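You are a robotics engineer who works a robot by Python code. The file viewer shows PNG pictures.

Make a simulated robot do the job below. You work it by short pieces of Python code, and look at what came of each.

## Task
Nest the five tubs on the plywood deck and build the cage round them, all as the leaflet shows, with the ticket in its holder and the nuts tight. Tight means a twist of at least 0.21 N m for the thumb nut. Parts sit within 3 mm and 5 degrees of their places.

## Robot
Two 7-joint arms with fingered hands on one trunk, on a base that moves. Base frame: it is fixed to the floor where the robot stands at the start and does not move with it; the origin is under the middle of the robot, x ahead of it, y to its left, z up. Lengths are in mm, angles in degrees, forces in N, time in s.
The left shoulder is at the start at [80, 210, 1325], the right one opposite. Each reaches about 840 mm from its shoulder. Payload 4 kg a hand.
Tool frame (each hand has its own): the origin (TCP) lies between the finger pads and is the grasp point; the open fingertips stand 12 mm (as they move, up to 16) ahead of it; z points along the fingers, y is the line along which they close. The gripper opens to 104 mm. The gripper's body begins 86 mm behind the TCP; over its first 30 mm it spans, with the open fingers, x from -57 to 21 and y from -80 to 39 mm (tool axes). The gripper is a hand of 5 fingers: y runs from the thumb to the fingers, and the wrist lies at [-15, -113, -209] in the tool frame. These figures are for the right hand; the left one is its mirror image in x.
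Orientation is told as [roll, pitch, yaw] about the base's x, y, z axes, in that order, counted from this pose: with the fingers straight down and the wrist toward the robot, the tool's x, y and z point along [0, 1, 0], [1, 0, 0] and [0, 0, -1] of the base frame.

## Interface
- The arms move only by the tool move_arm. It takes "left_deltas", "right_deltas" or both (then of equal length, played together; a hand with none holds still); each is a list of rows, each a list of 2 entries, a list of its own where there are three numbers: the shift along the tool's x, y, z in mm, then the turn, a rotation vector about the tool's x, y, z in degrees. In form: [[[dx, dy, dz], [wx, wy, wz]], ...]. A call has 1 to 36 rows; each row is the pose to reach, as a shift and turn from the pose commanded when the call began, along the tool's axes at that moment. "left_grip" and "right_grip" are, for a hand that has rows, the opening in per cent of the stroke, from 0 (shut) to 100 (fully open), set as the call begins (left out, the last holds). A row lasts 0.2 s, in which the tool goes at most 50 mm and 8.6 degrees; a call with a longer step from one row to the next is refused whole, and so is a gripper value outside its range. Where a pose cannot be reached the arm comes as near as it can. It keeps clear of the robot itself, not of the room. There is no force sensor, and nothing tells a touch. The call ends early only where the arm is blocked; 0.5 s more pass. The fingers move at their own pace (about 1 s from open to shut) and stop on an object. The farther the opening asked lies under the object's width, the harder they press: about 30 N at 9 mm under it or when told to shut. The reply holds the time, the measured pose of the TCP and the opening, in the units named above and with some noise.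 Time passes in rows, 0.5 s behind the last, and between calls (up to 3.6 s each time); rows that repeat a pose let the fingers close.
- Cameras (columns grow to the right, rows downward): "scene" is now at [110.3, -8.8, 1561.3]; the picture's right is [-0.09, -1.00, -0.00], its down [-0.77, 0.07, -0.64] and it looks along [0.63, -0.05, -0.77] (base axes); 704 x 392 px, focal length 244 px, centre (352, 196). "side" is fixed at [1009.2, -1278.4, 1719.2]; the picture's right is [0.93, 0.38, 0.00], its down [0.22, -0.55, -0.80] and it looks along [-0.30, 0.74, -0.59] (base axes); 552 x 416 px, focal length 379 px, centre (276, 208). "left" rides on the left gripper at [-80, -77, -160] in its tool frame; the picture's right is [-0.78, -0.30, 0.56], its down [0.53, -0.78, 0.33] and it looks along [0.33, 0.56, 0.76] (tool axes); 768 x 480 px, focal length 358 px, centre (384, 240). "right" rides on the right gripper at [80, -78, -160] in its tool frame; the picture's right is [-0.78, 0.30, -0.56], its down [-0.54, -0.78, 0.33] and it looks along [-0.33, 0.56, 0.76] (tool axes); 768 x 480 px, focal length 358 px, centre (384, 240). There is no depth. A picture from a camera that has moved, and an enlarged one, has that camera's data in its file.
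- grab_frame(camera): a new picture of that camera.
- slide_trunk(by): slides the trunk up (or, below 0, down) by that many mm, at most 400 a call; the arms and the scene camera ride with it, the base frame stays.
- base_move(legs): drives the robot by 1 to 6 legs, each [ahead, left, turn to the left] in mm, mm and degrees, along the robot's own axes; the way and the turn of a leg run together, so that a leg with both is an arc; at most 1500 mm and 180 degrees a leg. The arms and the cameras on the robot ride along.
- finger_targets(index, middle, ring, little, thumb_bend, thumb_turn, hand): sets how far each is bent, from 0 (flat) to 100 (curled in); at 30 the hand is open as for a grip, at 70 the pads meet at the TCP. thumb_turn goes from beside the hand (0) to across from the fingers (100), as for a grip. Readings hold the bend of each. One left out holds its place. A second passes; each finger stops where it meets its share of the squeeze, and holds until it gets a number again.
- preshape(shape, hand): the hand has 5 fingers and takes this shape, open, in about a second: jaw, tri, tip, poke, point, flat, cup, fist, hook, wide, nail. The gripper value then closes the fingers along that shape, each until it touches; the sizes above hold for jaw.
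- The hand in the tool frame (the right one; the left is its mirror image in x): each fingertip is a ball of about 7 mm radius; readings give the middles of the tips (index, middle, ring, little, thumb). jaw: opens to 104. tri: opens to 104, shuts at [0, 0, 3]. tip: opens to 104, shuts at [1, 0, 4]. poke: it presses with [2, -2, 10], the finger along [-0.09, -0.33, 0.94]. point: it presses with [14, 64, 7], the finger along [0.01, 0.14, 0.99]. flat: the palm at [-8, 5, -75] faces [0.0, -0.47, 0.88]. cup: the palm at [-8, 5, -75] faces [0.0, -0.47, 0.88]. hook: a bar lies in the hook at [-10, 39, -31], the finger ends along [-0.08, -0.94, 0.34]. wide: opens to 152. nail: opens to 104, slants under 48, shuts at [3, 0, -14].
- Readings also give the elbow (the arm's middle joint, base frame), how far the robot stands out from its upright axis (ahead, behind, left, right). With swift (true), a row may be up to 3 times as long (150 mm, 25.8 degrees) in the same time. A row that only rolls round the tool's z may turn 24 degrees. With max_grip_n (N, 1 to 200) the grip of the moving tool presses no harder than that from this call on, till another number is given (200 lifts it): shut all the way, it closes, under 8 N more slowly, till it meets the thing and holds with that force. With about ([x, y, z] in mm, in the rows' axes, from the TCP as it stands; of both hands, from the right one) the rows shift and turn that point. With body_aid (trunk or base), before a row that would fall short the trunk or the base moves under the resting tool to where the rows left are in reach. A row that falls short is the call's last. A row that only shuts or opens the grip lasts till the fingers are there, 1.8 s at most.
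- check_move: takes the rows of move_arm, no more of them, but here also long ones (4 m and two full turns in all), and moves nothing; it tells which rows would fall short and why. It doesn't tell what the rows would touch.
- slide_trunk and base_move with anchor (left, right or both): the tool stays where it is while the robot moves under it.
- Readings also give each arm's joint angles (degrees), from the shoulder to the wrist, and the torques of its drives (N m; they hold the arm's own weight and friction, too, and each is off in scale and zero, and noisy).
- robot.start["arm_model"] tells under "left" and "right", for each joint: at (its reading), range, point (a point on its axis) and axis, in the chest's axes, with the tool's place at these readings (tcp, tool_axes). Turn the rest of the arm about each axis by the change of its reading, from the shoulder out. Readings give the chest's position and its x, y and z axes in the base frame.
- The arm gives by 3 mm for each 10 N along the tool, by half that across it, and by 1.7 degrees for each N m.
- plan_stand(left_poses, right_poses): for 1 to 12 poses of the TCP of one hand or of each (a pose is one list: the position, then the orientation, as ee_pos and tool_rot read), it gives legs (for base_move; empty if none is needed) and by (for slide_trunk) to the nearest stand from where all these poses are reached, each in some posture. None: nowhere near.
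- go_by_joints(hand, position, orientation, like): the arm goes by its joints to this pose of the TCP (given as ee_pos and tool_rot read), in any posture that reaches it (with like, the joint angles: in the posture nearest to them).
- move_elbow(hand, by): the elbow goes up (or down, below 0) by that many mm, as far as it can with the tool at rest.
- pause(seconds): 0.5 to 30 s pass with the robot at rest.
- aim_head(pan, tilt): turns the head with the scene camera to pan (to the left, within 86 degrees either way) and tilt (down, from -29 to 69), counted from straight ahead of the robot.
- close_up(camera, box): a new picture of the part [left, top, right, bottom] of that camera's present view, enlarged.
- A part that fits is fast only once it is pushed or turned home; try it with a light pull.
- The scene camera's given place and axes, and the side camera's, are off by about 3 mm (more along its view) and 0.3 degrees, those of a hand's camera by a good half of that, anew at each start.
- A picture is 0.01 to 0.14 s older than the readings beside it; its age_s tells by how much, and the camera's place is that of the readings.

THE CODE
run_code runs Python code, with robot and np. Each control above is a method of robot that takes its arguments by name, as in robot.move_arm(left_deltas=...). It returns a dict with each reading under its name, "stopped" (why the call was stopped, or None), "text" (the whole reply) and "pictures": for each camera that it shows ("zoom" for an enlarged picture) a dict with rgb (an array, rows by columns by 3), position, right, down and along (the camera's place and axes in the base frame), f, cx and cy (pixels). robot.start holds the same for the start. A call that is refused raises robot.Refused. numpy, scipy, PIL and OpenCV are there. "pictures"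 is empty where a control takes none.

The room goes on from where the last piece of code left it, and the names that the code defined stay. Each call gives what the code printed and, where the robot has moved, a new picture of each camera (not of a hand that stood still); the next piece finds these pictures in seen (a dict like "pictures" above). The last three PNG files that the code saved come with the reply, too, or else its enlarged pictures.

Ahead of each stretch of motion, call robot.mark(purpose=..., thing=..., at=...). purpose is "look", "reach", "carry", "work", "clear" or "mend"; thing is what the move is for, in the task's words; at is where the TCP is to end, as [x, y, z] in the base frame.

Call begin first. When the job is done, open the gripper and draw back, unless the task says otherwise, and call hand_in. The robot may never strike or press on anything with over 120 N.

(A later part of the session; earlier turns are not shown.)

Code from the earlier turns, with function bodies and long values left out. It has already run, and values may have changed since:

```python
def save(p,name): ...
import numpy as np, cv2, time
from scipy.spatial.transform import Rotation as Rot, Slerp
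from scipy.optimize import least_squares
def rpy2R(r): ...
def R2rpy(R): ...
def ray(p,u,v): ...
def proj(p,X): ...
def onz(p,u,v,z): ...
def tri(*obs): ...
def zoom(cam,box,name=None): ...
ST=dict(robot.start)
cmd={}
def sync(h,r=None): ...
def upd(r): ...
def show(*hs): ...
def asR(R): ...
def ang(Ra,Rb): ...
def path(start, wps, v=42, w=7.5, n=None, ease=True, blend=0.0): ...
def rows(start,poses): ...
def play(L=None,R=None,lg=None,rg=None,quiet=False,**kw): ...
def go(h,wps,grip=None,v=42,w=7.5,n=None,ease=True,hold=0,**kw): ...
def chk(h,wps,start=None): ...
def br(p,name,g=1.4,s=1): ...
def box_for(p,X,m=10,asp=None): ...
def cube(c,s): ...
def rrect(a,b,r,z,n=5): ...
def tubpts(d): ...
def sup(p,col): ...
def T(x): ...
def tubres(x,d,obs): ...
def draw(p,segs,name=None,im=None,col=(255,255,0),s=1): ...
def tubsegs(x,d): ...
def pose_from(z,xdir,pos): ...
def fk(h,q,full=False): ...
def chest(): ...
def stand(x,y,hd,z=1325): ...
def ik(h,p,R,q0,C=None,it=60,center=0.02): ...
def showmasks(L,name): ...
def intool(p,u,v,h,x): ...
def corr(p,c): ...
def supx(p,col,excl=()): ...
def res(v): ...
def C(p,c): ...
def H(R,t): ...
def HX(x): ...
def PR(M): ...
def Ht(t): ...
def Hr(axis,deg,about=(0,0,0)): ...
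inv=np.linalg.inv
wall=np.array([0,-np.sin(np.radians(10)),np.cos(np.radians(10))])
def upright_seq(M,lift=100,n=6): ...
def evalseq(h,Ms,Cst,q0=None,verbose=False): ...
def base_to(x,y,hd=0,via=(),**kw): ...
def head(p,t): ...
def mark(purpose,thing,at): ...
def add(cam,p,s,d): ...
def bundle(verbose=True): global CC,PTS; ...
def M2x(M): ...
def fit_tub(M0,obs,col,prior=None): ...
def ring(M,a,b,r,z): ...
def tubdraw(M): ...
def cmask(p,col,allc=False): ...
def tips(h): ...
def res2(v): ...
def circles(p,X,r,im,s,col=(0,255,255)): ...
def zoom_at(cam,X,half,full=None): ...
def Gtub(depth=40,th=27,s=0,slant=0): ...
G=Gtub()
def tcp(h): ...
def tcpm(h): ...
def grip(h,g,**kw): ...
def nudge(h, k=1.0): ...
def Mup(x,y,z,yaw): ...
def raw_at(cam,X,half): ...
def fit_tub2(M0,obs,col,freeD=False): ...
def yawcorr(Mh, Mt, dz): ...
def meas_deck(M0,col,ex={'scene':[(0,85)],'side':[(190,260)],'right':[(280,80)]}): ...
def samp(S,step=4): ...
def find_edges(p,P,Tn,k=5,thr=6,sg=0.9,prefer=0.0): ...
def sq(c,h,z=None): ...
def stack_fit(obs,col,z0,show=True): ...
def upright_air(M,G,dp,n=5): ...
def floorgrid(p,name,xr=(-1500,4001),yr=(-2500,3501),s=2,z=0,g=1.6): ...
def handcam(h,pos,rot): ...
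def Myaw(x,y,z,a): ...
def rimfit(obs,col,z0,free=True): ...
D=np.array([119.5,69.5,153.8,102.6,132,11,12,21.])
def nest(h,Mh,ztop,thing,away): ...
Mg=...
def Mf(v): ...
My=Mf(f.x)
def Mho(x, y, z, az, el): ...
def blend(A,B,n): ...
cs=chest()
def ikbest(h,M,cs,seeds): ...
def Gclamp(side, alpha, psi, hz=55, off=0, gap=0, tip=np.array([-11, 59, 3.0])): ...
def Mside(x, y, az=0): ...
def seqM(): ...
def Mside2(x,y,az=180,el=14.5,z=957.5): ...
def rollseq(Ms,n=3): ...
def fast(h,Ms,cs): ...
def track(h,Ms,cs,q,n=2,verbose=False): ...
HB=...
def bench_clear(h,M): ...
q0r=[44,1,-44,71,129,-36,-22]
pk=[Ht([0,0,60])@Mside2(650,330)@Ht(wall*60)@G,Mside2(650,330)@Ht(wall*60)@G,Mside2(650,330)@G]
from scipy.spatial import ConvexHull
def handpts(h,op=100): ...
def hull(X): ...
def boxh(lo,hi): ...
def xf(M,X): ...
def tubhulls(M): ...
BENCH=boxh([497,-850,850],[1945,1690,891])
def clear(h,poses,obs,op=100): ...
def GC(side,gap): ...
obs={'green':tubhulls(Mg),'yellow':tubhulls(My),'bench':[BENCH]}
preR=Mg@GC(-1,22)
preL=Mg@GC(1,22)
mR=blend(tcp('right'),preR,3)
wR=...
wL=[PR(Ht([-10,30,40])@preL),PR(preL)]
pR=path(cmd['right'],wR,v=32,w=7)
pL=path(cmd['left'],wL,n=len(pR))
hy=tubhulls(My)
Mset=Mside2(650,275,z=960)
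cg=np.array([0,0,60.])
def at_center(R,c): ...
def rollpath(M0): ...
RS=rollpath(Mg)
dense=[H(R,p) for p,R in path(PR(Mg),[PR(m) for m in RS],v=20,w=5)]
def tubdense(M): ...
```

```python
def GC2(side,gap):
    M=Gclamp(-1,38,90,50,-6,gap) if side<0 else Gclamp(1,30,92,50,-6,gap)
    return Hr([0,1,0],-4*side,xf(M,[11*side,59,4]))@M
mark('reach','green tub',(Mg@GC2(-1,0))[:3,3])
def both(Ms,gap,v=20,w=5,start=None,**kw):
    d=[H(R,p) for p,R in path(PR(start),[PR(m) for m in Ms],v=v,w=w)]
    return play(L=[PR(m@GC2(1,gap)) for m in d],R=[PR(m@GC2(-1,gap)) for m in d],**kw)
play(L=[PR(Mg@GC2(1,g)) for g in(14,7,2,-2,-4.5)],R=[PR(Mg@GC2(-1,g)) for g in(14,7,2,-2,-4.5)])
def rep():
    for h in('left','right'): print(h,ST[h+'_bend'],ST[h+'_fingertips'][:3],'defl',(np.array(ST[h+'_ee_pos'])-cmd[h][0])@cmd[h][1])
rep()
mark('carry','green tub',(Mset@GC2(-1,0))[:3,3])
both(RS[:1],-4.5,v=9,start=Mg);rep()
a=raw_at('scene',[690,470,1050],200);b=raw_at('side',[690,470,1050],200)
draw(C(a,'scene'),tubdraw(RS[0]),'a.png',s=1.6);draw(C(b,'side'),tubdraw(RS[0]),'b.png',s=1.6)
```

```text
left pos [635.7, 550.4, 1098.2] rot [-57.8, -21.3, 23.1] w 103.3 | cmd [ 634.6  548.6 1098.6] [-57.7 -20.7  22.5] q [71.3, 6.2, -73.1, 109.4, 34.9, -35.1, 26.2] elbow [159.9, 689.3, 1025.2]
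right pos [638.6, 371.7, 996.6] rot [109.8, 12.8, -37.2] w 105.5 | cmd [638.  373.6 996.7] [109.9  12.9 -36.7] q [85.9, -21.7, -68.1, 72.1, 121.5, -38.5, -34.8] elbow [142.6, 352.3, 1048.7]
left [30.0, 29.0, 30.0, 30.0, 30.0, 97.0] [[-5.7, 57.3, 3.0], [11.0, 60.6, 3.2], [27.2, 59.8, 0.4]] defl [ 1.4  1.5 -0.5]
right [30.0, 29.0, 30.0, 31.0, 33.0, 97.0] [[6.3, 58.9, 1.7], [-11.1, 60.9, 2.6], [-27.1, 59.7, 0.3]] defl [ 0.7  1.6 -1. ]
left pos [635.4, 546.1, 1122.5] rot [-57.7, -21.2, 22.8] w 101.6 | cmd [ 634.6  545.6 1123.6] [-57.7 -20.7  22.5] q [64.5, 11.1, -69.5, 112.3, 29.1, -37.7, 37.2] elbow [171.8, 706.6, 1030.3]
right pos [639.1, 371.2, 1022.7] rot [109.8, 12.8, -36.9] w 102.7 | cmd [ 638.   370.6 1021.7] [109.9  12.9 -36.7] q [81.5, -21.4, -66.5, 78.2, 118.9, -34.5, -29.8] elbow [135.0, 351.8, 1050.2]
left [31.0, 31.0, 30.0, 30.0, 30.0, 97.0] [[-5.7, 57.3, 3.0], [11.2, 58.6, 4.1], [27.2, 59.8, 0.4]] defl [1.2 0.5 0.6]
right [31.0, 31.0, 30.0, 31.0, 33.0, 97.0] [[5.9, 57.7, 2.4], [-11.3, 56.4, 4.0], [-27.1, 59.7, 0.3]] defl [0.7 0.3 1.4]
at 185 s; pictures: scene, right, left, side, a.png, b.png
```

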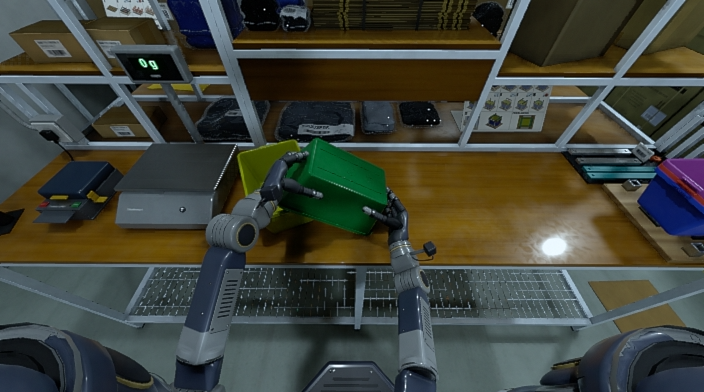

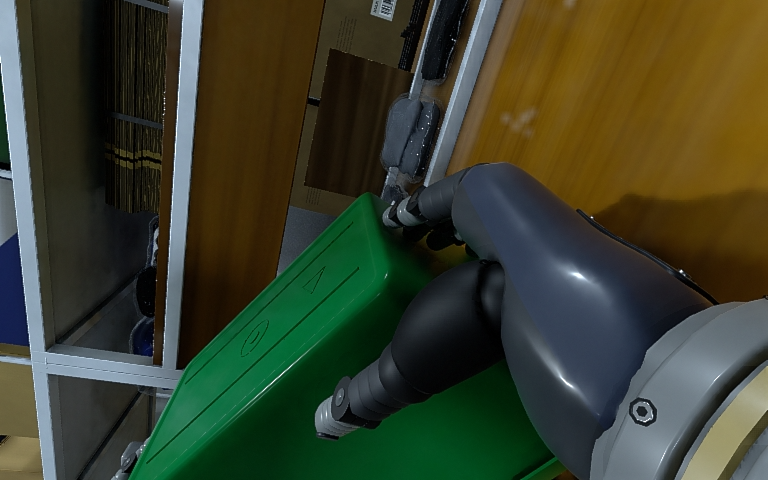

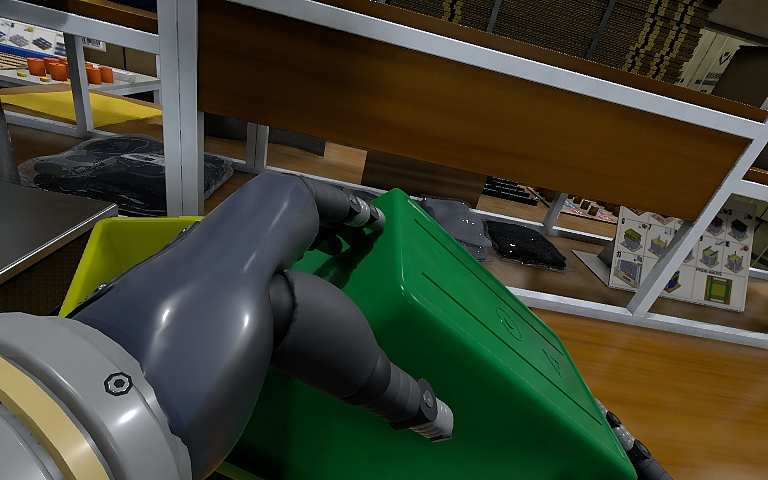

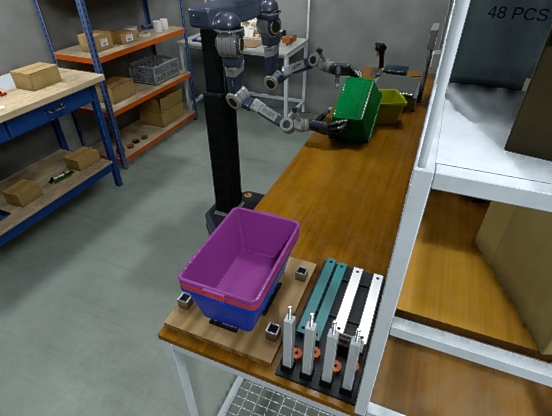

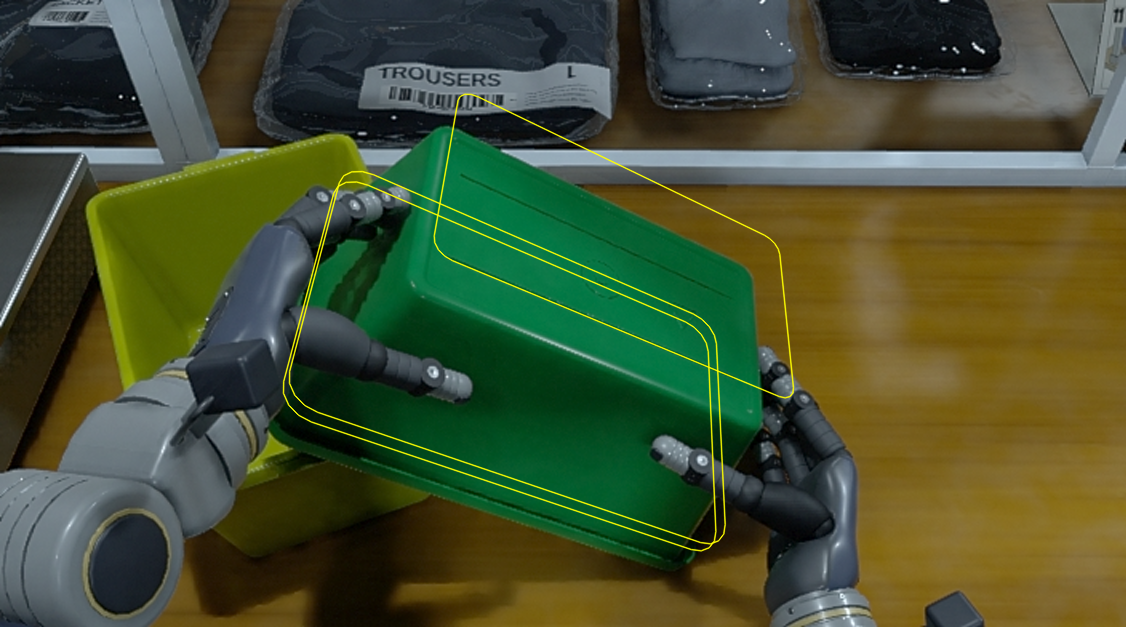

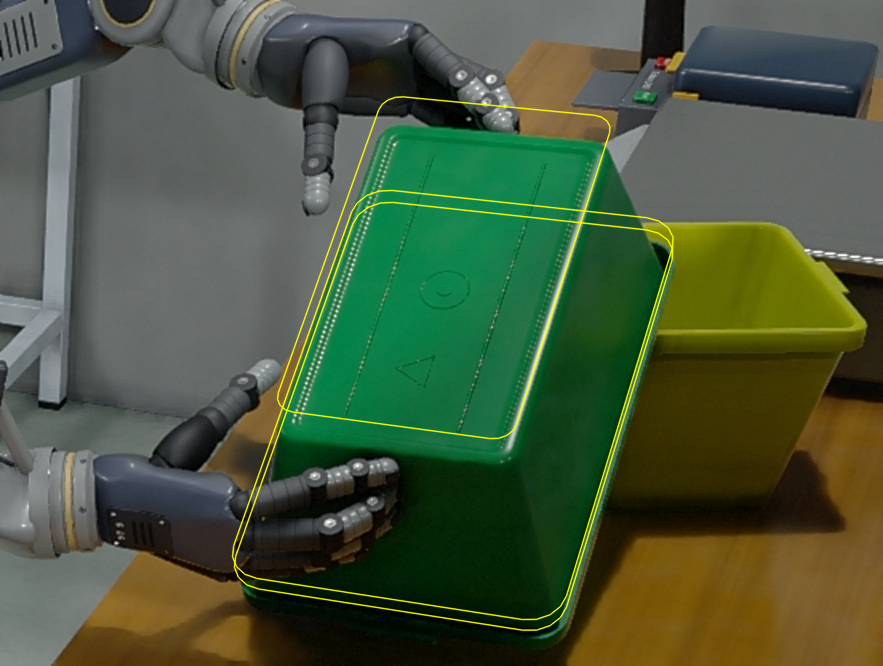

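```python
mark('mend','green tub',cmd['right'][0])
M1=RS[0]
play(L=[PR(M1@GC2(1,g)) for g in(4,14,24)],R=[PR(M1@GC2(-1,g)) for g in(4,14,24)],rg=100)
upd(robot.preshape(shape='wide',hand='left'));grip('left',100)
nudge('left',.5);nudge('right',.5)
a=raw_at('scene',[700,540,1000],230);b=raw_at('side',[720,540,1000],200);e=robot.grab_frame(camera='left')['pictures']['left'];e2=robot.grab_frame(camera='right')['pictures']['right']
Mg0=Mg
Mg=fit_tub2(Ht([0,15,-5])@Mg,[('scene',a,[(165,215)]),('side',b,[(130,200)])],'green');print(np.round(Mg,3).tolist())
oo=[(C(a,'scene'),supx(a,'yellow',[(60,170),(300,60)])),(C(b,'side'),supx(b,'yellow',[(95,265)]))]
f=least_squares(lambda v:np.r_[tubres(M2x(Mf(v)),D,oo),v[3]*2],[744,690,24,0],loss='soft_l1');print(f.x,np.median(abs(f.fun)));My=Mf(f.x)
draw(C(a,'scene'),tubdraw(Mg)+tubdraw(My),'a.png',s=1.6);draw(C(e,'left'),tubdraw(Mg),'b.png',s=1.2);draw(C(e2,'right'),tubdraw(Mg),'c.png',s=1.2);rep()
```

```text
left pos [634.9, 566.4, 1142.4] rot [-57.7, -21.0, 22.7] w 101.8 | cmd [ 634.5  567.  1142.4] [-57.7 -20.7  22.5] q [65.4, 15.4, -67.3, 114.0, 33.5, -40.9, 38.1] elbow [183.4, 727.6, 1031.8]
right pos [636.9, 343.7, 1013.0] rot [110.0, 12.6, -36.7] w 151.4 | cmd [ 637.7  343.7 1012.1] [109.9  12.9 -36.7] q [82.0, -18.1, -65.0, 76.8, 119.4, -36.9, -27.3] elbow [138.0, 333.0, 1044.9]
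left pos [635.2, 566.6, 1142.2] rot [-57.7, -21.1, 22.9] w 151.8 | cmd [ 634.5  567.  1142.4] [-57.7 -20.7  22.5] q [65.4, 15.4, -67.3, 113.9, 33.5, -40.9, 38.0] elbow [183.4, 727.6, 1031.8]
fit green [ 692.3  440.  1085.8] euler [-149.3   -0.4   -1.6] median 0.7 camshift [-0.  -0.3  1.3 -2.2 -0.3  0. ] 
[[0.02, 1.0, 0.02, 692.275], [0.859, -0.028, 0.51, 439.953], [0.511, 0.006, -0.86, 1085.829], [0.0, 0.0, 0.0, 1.0]]
[735.3 554.4 -20.4  46.6] 22.492865409665757
left [14.0, 16.0, 13.0, 0.0, 0.0, 100.0] [[-6.3, 81.6, -14.1], [10.6, 83.0, -13.1], [28.5, 84.5, -17.2]] defl [0.  0.2 0.4]
right [14.0, 16.0, 13.0, 0.0, 0.0, 100.0] [[6.1, 82.4, -13.1], [-11.0, 83.6, -12.4], [-27.0, 84.5, -17.0]] defl [ 0.3 -0.3 -0.1]
at 188 s; pictures: scene, right, left, side, a.png, b.png, c.png
```

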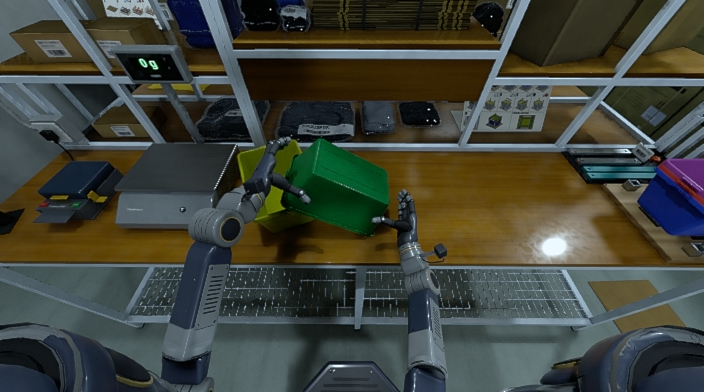

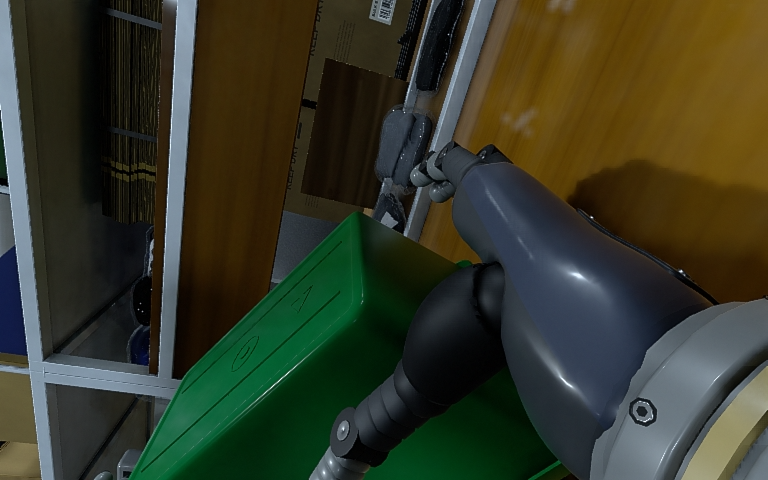

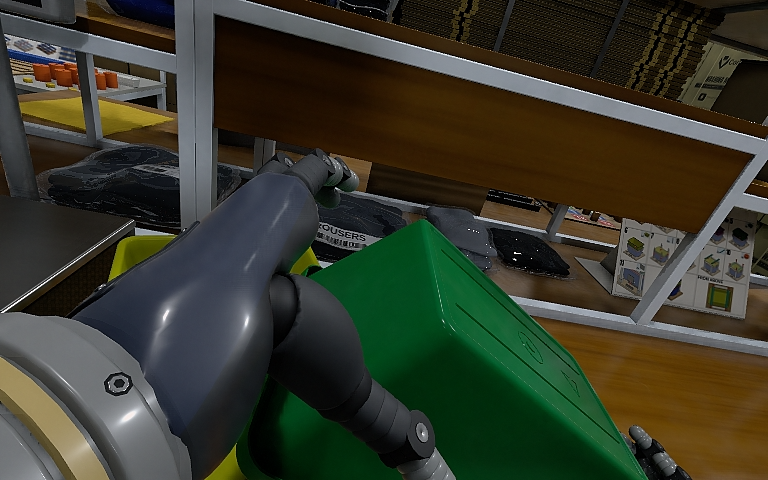

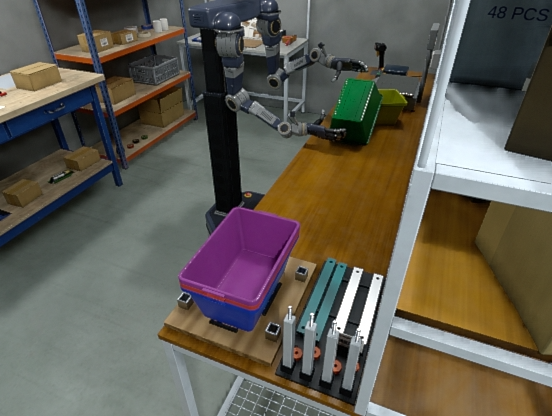

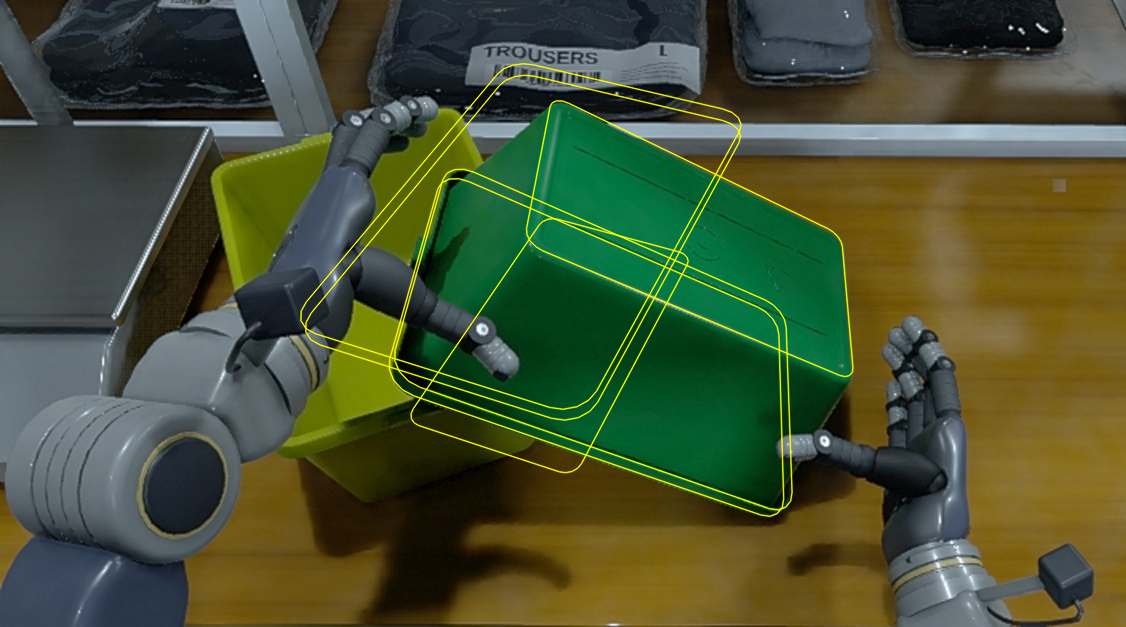

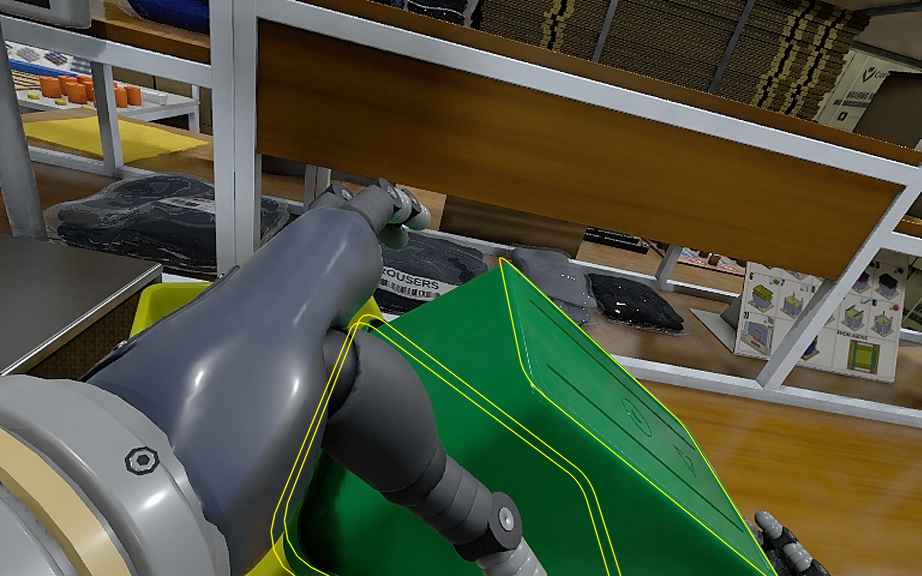

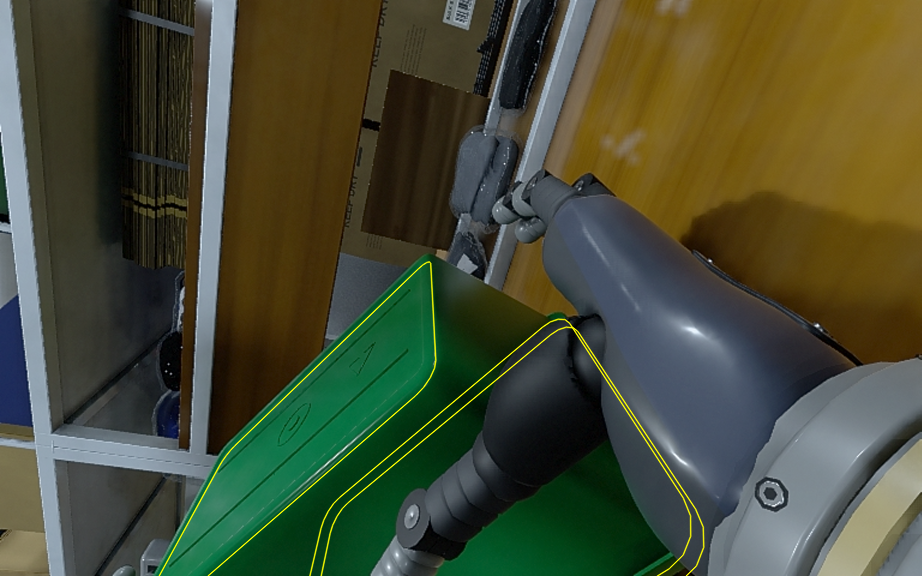

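```python
import inspect
rep()
print(ST.keys())
```

```text
left [14.0, 16.0, 13.0, 0.0, 0.0, 100.0] [[-6.3, 81.6, -14.1], [10.6, 83.0, -13.1], [28.5, 84.5, -17.2]] defl [0.  0.2 0.4]
right [14.0, 16.0, 13.0, 0.0, 0.0, 100.0] [[6.1, 82.4, -13.1], [-11.0, 83.6, -12.4], [-27.0, 84.5, -17.0]] defl [ 0.3 -0.3 -0.1]
dict_keys(['stopped', 'text', 'time', 'left_ee_pos', 'left_tool_rot', 'left_grip_width', 'left_shape', 'left_bend', 'left_fingertips', 'left_joint angles', 'left_joint torques', 'left_elbow', 'right_ee_pos', 'right_tool_rot', 'right_grip_width', 'right_shape', 'right_bend', 'right_fingertips', 'right_joint angles', 'right_joint torques', 'right_elbow', 'trunk travel left (down, up)', 'robot x, y, heading', 'stands out', 'chest position', 'chest axes', 'head pan, tilt', 'pictures', 'arm_model', "left joints allow a turn about the tool's z of", "right joints allow a turn about the tool's z of"])
at 188 s; pictures: none, as the robot has not moved
```

```python
P={c:robot.grab_frame(camera=c)['pictures'][c] for c in ['scene','side','left','right']}
br(P['scene'],'a.png',1.2,2);br(P['left'],'b.png',1.2,1);br(P['right'],'c.png',1.2,1)
print(ST['text'])
```

```text
time: 187.7
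left_ee_pos: [635.2, 566.6, 1142.2]
left_tool_rot: [-57.7, -21.1, 22.9]
left_grip_width: 151.8
left_shape: wide
left_bend: [14.0, 16.0, 13.0, 0.0, 0.0, 100.0]
left_fingertips: [[-6.3, 81.6, -14.1], [10.6, 83.0, -13.1], [28.5, 84.5, -17.2], [46.1, 76.9, -36.5], [-0.2, -83.5, -14.5]]
left_joint angles: [65.4, 15.4, -67.3, 113.9, 33.5, -40.9, 38.0]
left_joint torques: [-0.47, 5.38, 0.78, 5.62, 0.1, 1.81, -0.09]
left_elbow: [183.4, 727.6, 1031.8]
right_ee_pos: [637.1, 343.7, 1012.7]
right_tool_rot: [110.0, 12.7, -36.7]
right_grip_width: 151.4
right_shape: wide
right_bend: [14.0, 16.0, 13.0, 0.0, 0.0, 100.0]
right_fingertips: [[6.1, 82.4, -13.1], [-11.0, 83.6, -12.4], [-27.0, 84.5, -17.0], [-46.5, 76.4, -37.5], [-0.5, -83.1, -14.6]]
right_joint angles: [82.1, -18.1, -65.1, 76.8, 119.4, -36.9, -27.4]
right_joint torques: [0.6, -1.62, -1.99, 7.61, 0.57, -0.91, -0.15]
right_elbow: [138.0, 333.0, 1044.9]
left joints allow a turn about the tool's z of: [20.0, -130.0]
trunk travel left (down, up): [-698.0, 142.0]
robot x, y, heading: [88.4, 445.1, 0.1]
stands out: [622.0, 270.0, 341.0, 283.0]
chest position: [91.7, 444.9, 1323.1]
chest axes: [[1.0, -0.0004, -0.0017], [0.0004, 1.0, -0.0005], [0.0017, 0.0005, 1.0]]
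head pan, tilt: [-0.1, 49.9]
at 188 s; pictures: a.png, b.png, c.png
```

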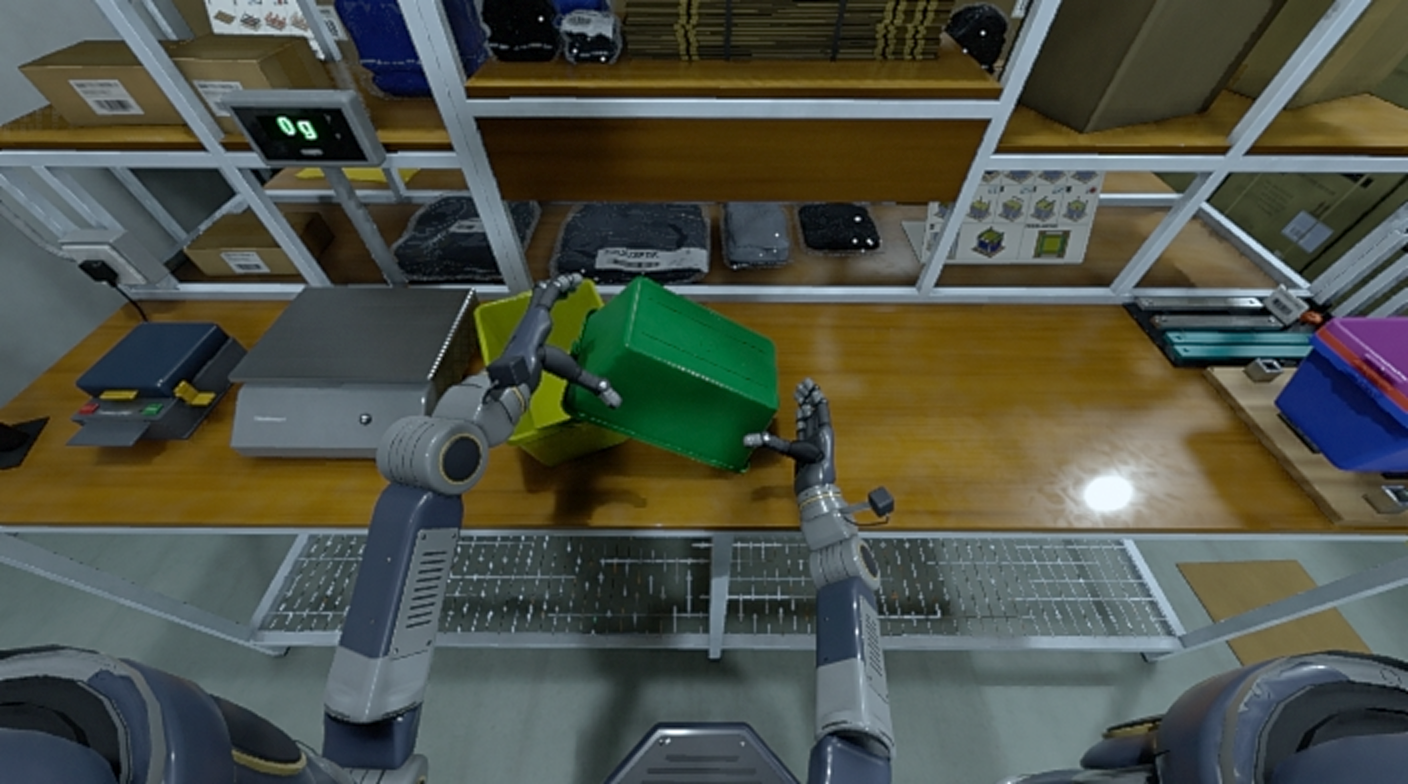

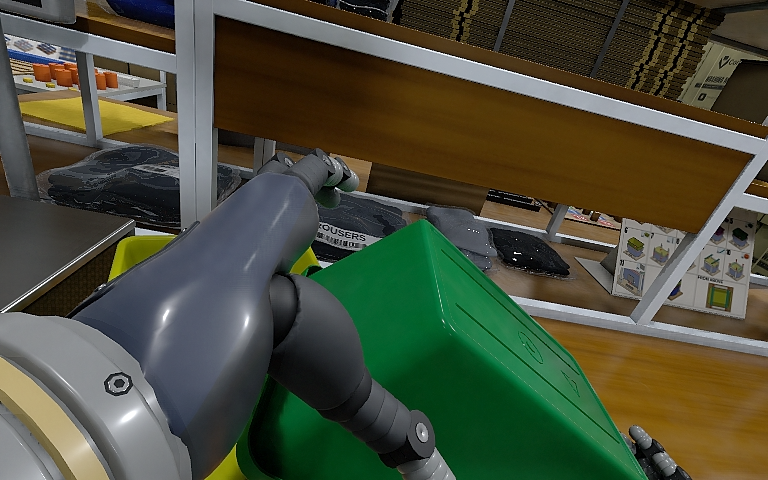

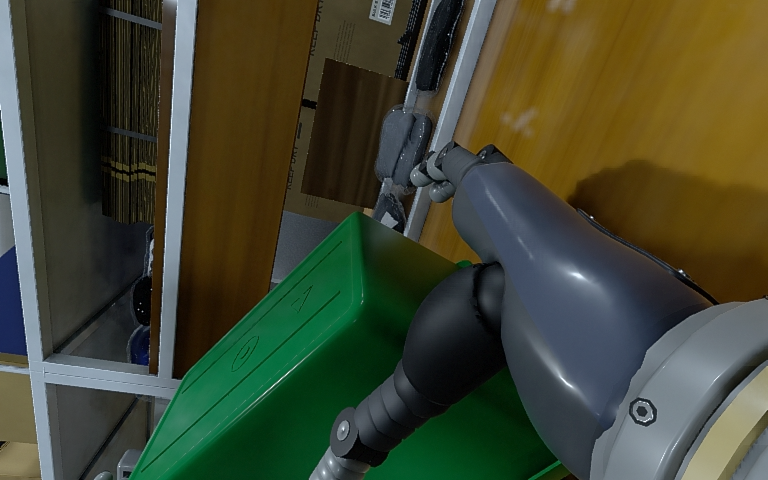

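```python
My=Mf([744,685,24,-1]);hy=tubhulls(My)
p=zoom_at('scene',Mg[:3,3]+[0,80,-60],260);draw(p,tubdraw(Mg)+tubdraw(My),'a.png',s=1.8)
p=zoom_at('side',Mg[:3,3]+[0,80,-60],260);draw(p,tubdraw(Mg)+tubdraw(My),'b.png',s=1.8)
```

```text
at 188 s; pictures: a.png, b.png
```

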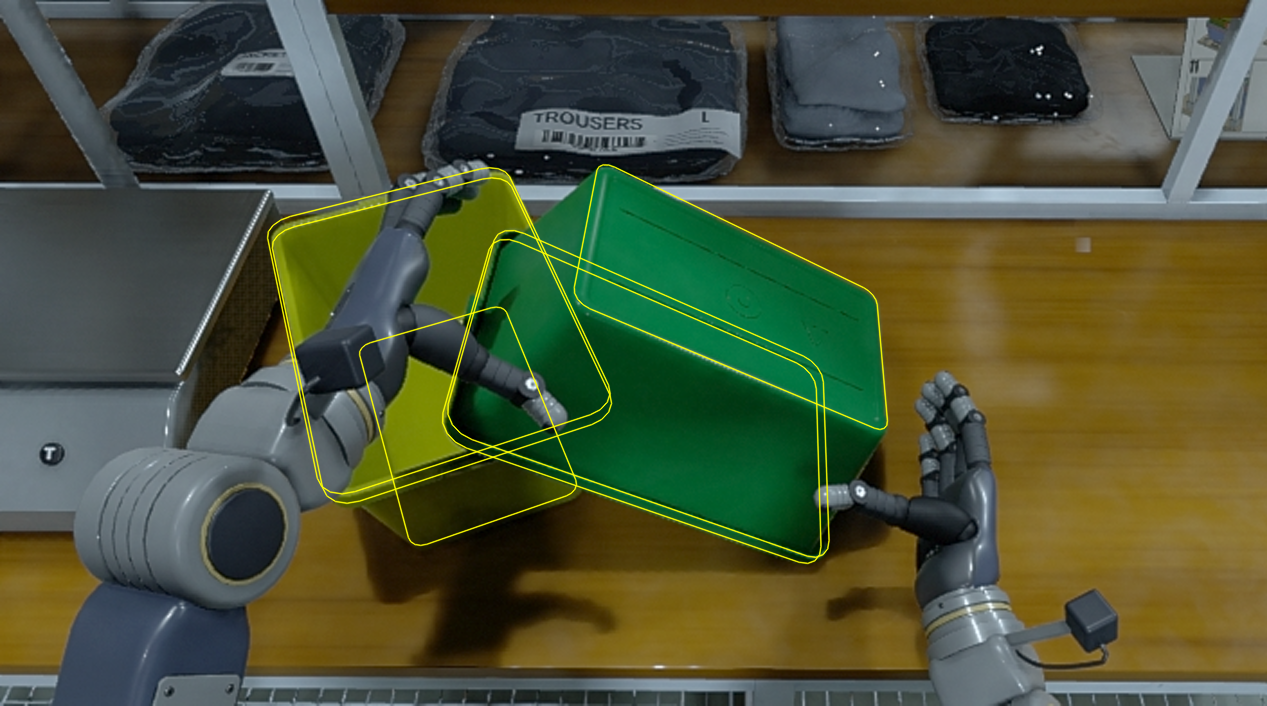

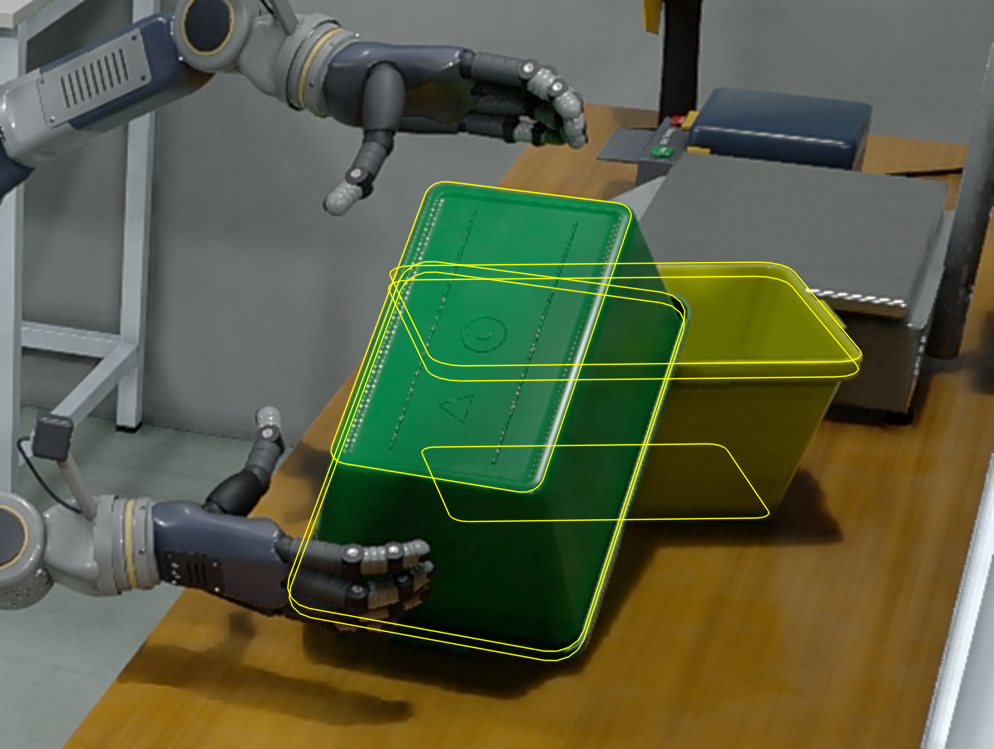

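```python
TIPW=np.array([-11,83.3,-12.6])
def GC2(side,gap,al=None):
    M=Gclamp(-1,al or 38,90,58,-4,gap,tip=TIPW) if side<0 else Gclamp(1,al or 33,92,58,-4,gap,tip=TIPW)
    return Hr([0,1,0],-5*side,xf(M,TIPW*[-side,1,1]))@M
for h,side in(('right',-1),('left',1)):
    tp=np.array(ST[h+'_fingertips']);X=xf(GC2(side,0),tp)
    d=(side*X[:,0]-120.5-np.tan(np.radians(11))*X[:,2])*np.cos(np.radians(11))-7
    print(h,X.round(1).tolist(),d.round(1))
    Xn=xf(inv(Mg)@tcp(h),tp);print(' now',Xn.round(1).tolist())
    for gap in(10,0,-11):
        M=Mg@GC2(side,gap);print(gap,M[:3,3],R2rpy(M[:3,:3]),'bench',bench_clear(h,M))
print(HB)
RS=rollpath(Mg);print(cg,Mset)
for h,side in(('right',-1),('left',1)):
    Ms=[Mg@GC2(side,8),Mg@GC2(side,-11)]+[m@GC2(side,-11) for m in RS]
    print(h,track(h,Ms,chest(),ST[h+'_joint angles'],verbose=True)[0])
    print([bench_clear(h,m).min() for m in Ms])
    chk(h,[PR(m) for m in Ms])
```

```text
right [[-136.7, -5.0, 39.7], [-138.7, -3.6, 56.7], [-144.5, -5.8, 72.1], [-157.6, -24.8, 90.4], [-37.2, -136.4, 56.8]] [  1.3   0.    2.8  12.2 -99.6]
 now [[-180.2, 4.9, -1.8], [-182.5, 6.6, 15.1], [-188.7, 4.9, 30.5], [-202.5, -13.6, 48.8], [-83.2, -127.7, 19.8]]
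10 [629.6 393.  998.1] [110.1  14.6 -36.9] bench [ 41.  22.  19.  28.  28.  53. 123.  39.  30. 114.]
0 [ 629.9  402.4 1001.5] [110.1  14.6 -36.9] bench [ 44.  26.  22.  32.  30.  55. 127.  43.  33. 117.]
-11 [ 630.1  412.8 1005.2] [110.1  14.6 -36.9] bench [ 48.  29.  26.  35.  34.  57. 130.  46.  37. 121.]
left [[137.2, -6.8, 39.5], [138.9, -4.5, 56.3], [145.0, -4.9, 73.6], [158.8, -21.1, 90.5], [49.2, -145.2, 59.8]] [  1.8   0.3   3.   13.4 -88.4]
 now [[189.5, 1.5, -1.0], [191.4, 4.1, 15.7], [197.9, 4.1, 33.0], [212.6, -11.5, 49.7], [106.5, -139.4, 22.6]]
10 [ 627.9  547.3 1087.8] [-58.9 -20.8  25. ] bench [216. 193. 190. 196. 199. 209. 285. 184. 189. 166.]
0 [ 627.7  539.8 1081.1] [-58.9 -20.8  25. ] bench [210. 186. 183. 190. 192. 202. 279. 177. 183. 159.]
-11 [ 627.5  531.6 1073.8] [-58.9 -20.8  25. ] bench [202. 179. 176. 182. 185. 195. 271. 170. 175. 152.]
[([-15, 20, -88], 18), ([-45, 15, -82], 13), ([-45, -15, -105], 16), ([-15, -55, -135], 34), ([-15, -80, -168], 40), ([-15, -113, -209], 48), ([80, -78, -160], 26), ([-43, 57, -19], 8), ([-46, 40, -50], 9), ([0, -60, 2], 9)]
[ 0.  0. 60.] [[  0.   -0.3  -1.  650. ]
 [  1.    0.    0.  275. ]
 [  0.   -1.    0.3 960. ]
 [  0.    0.    0.    1. ]]
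[629.7 394.9 998.8] [ 83.9 -25.9 -65.6  73.3 118.9 -37.9 -34.6] elbow [ 135.7  371.9 1057.1] wrist [409.7 320.9 944. ] 23
[ 630.1  412.8 1005.2] [ 84.7 -29.  -66.1  73.7 116.9 -37.7 -35.9] elbow [ 136.2  386.5 1065. ] wrist [410.1 338.8 950.4] 22
[ 630.1  409.8 1030.2] [ 81.2 -29.  -65.7  79.6 114.1 -33.6 -30.9] elbow [ 127.2  384.3 1065. ] wrist [410.1 335.8 975.4] 24
[ 629.6  391.5 1079.2] [ 65.9 -19.5 -64.2  93.6 102.1 -16.7  -5.7] elbow [ 107.8  327.8 1043.6] wrist [ 408.1  313.6 1037.1] 32
[ 618.1  319.  1112.9] [ 69.6  -6.9 -61.3 114.1  33.8 -47.   76.6] elbow [ 136.1  272.8 1026.9] wrist [ 404.6  219.9 1151.6] 33
[ 607.2  258.4 1117.7] [ 62.8  32.1 -55.5 111.5  48.3 -81.3 105.6] elbow [ 222.3   95.5 1063.7] wrist [ 449.9  142.7 1254.5] 31
[ 604.6  220.6 1094. ] [ 56.8  59.5 -61.1  88.7  72.  -96.6 109.7] elbow [ 292.5   14.5 1163.6] wrist [ 546.7  106.5 1295.2] 18
[ 609.1  209.7 1063.9] [  46.3   75.7  -77.    63.8   90.3 -100.4  104.1] elbow [ 354.    13.4 1245.7] wrist [ 637.3  109.  1278.2] 15
[ 613.   209.2 1047.5] [ 41.7  79.8 -86.   55.   97.9 -99.2 100.2] elbow [ 375.4   25.4 1269.7] wrist [ 662.9  113.2 1260. ] 16
right [23, 22, 24, 32, 33, 31, 18, 15, 16]
[np.float64(20.0), np.float64(26.0), np.float64(51.0), np.float64(105.0), np.float64(148.0), np.float64(157.0), np.float64(149.0), np.float64(137.0), np.float64(126.0)]
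every row is in reach
right fingertips at the last pose, as now bent (base frame): [[612.0, 149.0, 990.0], [595.0, 147.0, 993.0], [580.0, 142.0, 998.0], [568.0, 127.0, 1021.0], [628.0, 249.0, 1122.0]]
[ 627.8  545.8 1086.4] [ 69.6  -3.1 -67.6 109.1  36.4 -35.3  16.5] elbow [ 143.2  640.5 1023.7] wrist [ 422.   655.9 1135.2] 37
[ 627.5  531.6 1073.8] [ 61.3  -4.5 -61.5 107.4  35.1 -31.9  16.1] elbow [ 137.5  635.7 1024.5] wrist [ 421.7  641.8 1122.6] 39
[ 627.5  528.6 1098.8] [ 56.7  -0.  -60.6 110.7  27.  -34.   28.7] elbow [ 148.7  657.4 1022.9] wrist [ 421.7  638.8 1147.6] 36
[ 628.8  511.  1146.6] [ 45.4  13.6 -59.9 116.    9.8 -45.   59.5] elbow [ 199.1  711.5 1028.8] wrist [ 424.2  618.7 1205.3] 31
[ 626.9  443.2 1170.6] [ 15.9  37.3 -49.2 112.3   5.5 -80.1  93.7] elbow [ 329.4  717.7 1076.4] wrist [ 442.9  538.  1289.1] 31
[ 622.2  388.8 1157.7] [  -0.9   52.6  -38.9   95.2   21.  -101.1  111.5] elbow [ 397.6  665.  1128.4] wrist [ 497.5  477.1 1340.9] 14
[ 616.   355.8 1114.6] [  -6.4   59.3  -35.1   73.6   39.5 -105.4  123.9] elbow [ 417.9  639.8 1155.8] wrist [ 576.5  452.1 1329.2] 10
[ 611.7  346.7 1072.1] [  -6.2   62.4  -37.8   55.7   56.3 -103.2  128.4] elbow [ 427.1  640.3 1170.4] wrist [ 638.3  457.6 1281.6] 10
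[ 612.8  346.3 1053.2] [ -4.4  64.5 -45.1  49.5  65.8 -99.5 128.7] elbow [ 433.5  650.1 1181.1] wrist [ 655.1  461.7 1257.6] 14
left [37, 39, 36, 31, 31, 14, 10, 10, 14]
[np.float64(164.0), np.float64(152.0), np.float64(177.0), np.float64(227.0), np.float64(248.0), np.float64(221.0), np.float64(177.0), np.float64(142.0), np.float64(126.0)]
every row is in reach
left fingertips at the last pose, as now bent (base frame): [[611.0, 401.0, 991.0], [595.0, 403.0, 993.0], [579.0, 409.0, 998.0], [566.0, 423.0, 1018.0], [627.0, 314.0, 1131.0]]
at 188 s; pictures: scene, side
```

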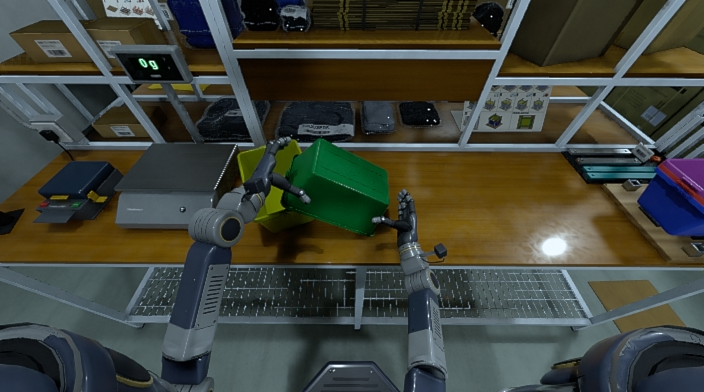

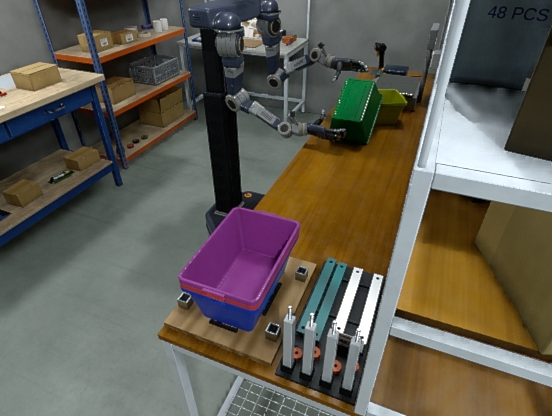

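```python
Mset=Mside2(668,275,z=960)
def rollpath(M0):
    sl_=Slerp([0,1],Rot.from_matrix([M0[:3,:3],Mset[:3,:3]]));c0=xf(M0,cg);c1=xf(Mset,cg)
    W=[(0,c0+[0,-3,25]),(0.03,c0+[0,-20,70]),(.22,[685,385,1112]),(.48,[664,330,1085]),(.75,[634,292,1040]),(.95,c1+[3,2,30]),(1,c1+[0,0,14])]
    return [at_center(sl_(u).as_matrix(),c) for u,c in W]
RS=rollpath(Mg)
for h,side in(('right',-1),('left',1)):
    Ms=[Mg@GC2(side,8),Mg@GC2(side,-11)]+[m@GC2(side,-11) for m in RS]+[Mset@GC2(side,-11)]
    print(h,track(h,Ms,chest(),ST[h+'_joint angles'])[0])
mark('mend','green tub',(Mg@GC2(-1,-10))[:3,3])
PL={}
for h,side in(('right',-1),('left',1)):
    a=path(cmd[h],[PR(Mg@GC2(side,12))],n=3,ease=False)
    PL[h]=a+[PR(Mg@GC2(side,g)) for g in(5,0,-4,-7.5,-10.5)]
play(L=PL['left'],R=PL['right']);rep()
for h in PL: print(h,ST[h+'_joint torques'],xf(inv(Mg),tips(h)).round(1).tolist())
p=zoom_at('scene',Mg[:3,3]+[0,30,-60],230);draw(p,tubdraw(Mg)+tubdraw(My),'a.png',s=1.8)
p=zoom_at('side',Mg[:3,3]+[0,30,-60],230);draw(p,tubdraw(Mg)+tubdraw(My),'b.png',s=1.8)
```

```text
right [23, 22, 24, 32, 34, 33, 20, 14, 15, 16]
left [37, 39, 36, 31, 32, 16, 11, 12, 15, 18]
left pos [629.1, 536.2, 1075.8] rot [-58.9, -21.1, 25.8] w 151.9 | cmd [ 627.5  532.  1074.1] [-58.9 -20.8  25. ] q [74.1, -8.9, -70.3, 108.1, 37.5, -34.4, 9.2] elbow [134.5, 609.1, 1027.8]
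right pos [630.6, 407.7, 1003.3] rot [109.8, 15.0, -37.6] w 151.9 | cmd [ 630.1  412.3 1005. ] [110.1  14.6 -36.9] q [82.6, -28.3, -65.2, 74.5, 118.9, -36.4, -36.8] elbow [130.3, 380.7, 1062.5]
left [13.0, 14.0, 12.0, 0.0, 0.0, 100.0] [[-5.9, 83.9, -14.7], [11.0, 86.1, -14.9], [27.4, 84.8, -17.9]] defl [ 1.3  3.6 -2.9]
right [13.0, 14.0, 12.0, 0.0, 0.0, 100.0] [[6.5, 83.4, -16.3], [-11.0, 85.7, -15.2], [-27.2, 84.9, -18.1]] defl [ 0.3  3.5 -3.5]
right [-2.2, -5.69, -8.14, 7.47, -0.24, -2.26, -0.18] [[-135.0, -6.4, 40.2], [-137.5, -4.0, 57.5], [-140.9, -6.5, 73.4], [-152.7, -25.4, 91.5], [-30.7, -135.2, 57.8]]
left [-2.95, -0.87, -2.68, 4.2, 0.34, -0.66, -0.14] [[134.0, -4.5, 42.4], [137.2, -2.3, 59.0], [140.7, -4.5, 75.2], [153.8, -20.8, 93.1], [42.4, -143.3, 62.4]]
at 190 s; pictures: scene, right, left, side, a.png, b.png
```

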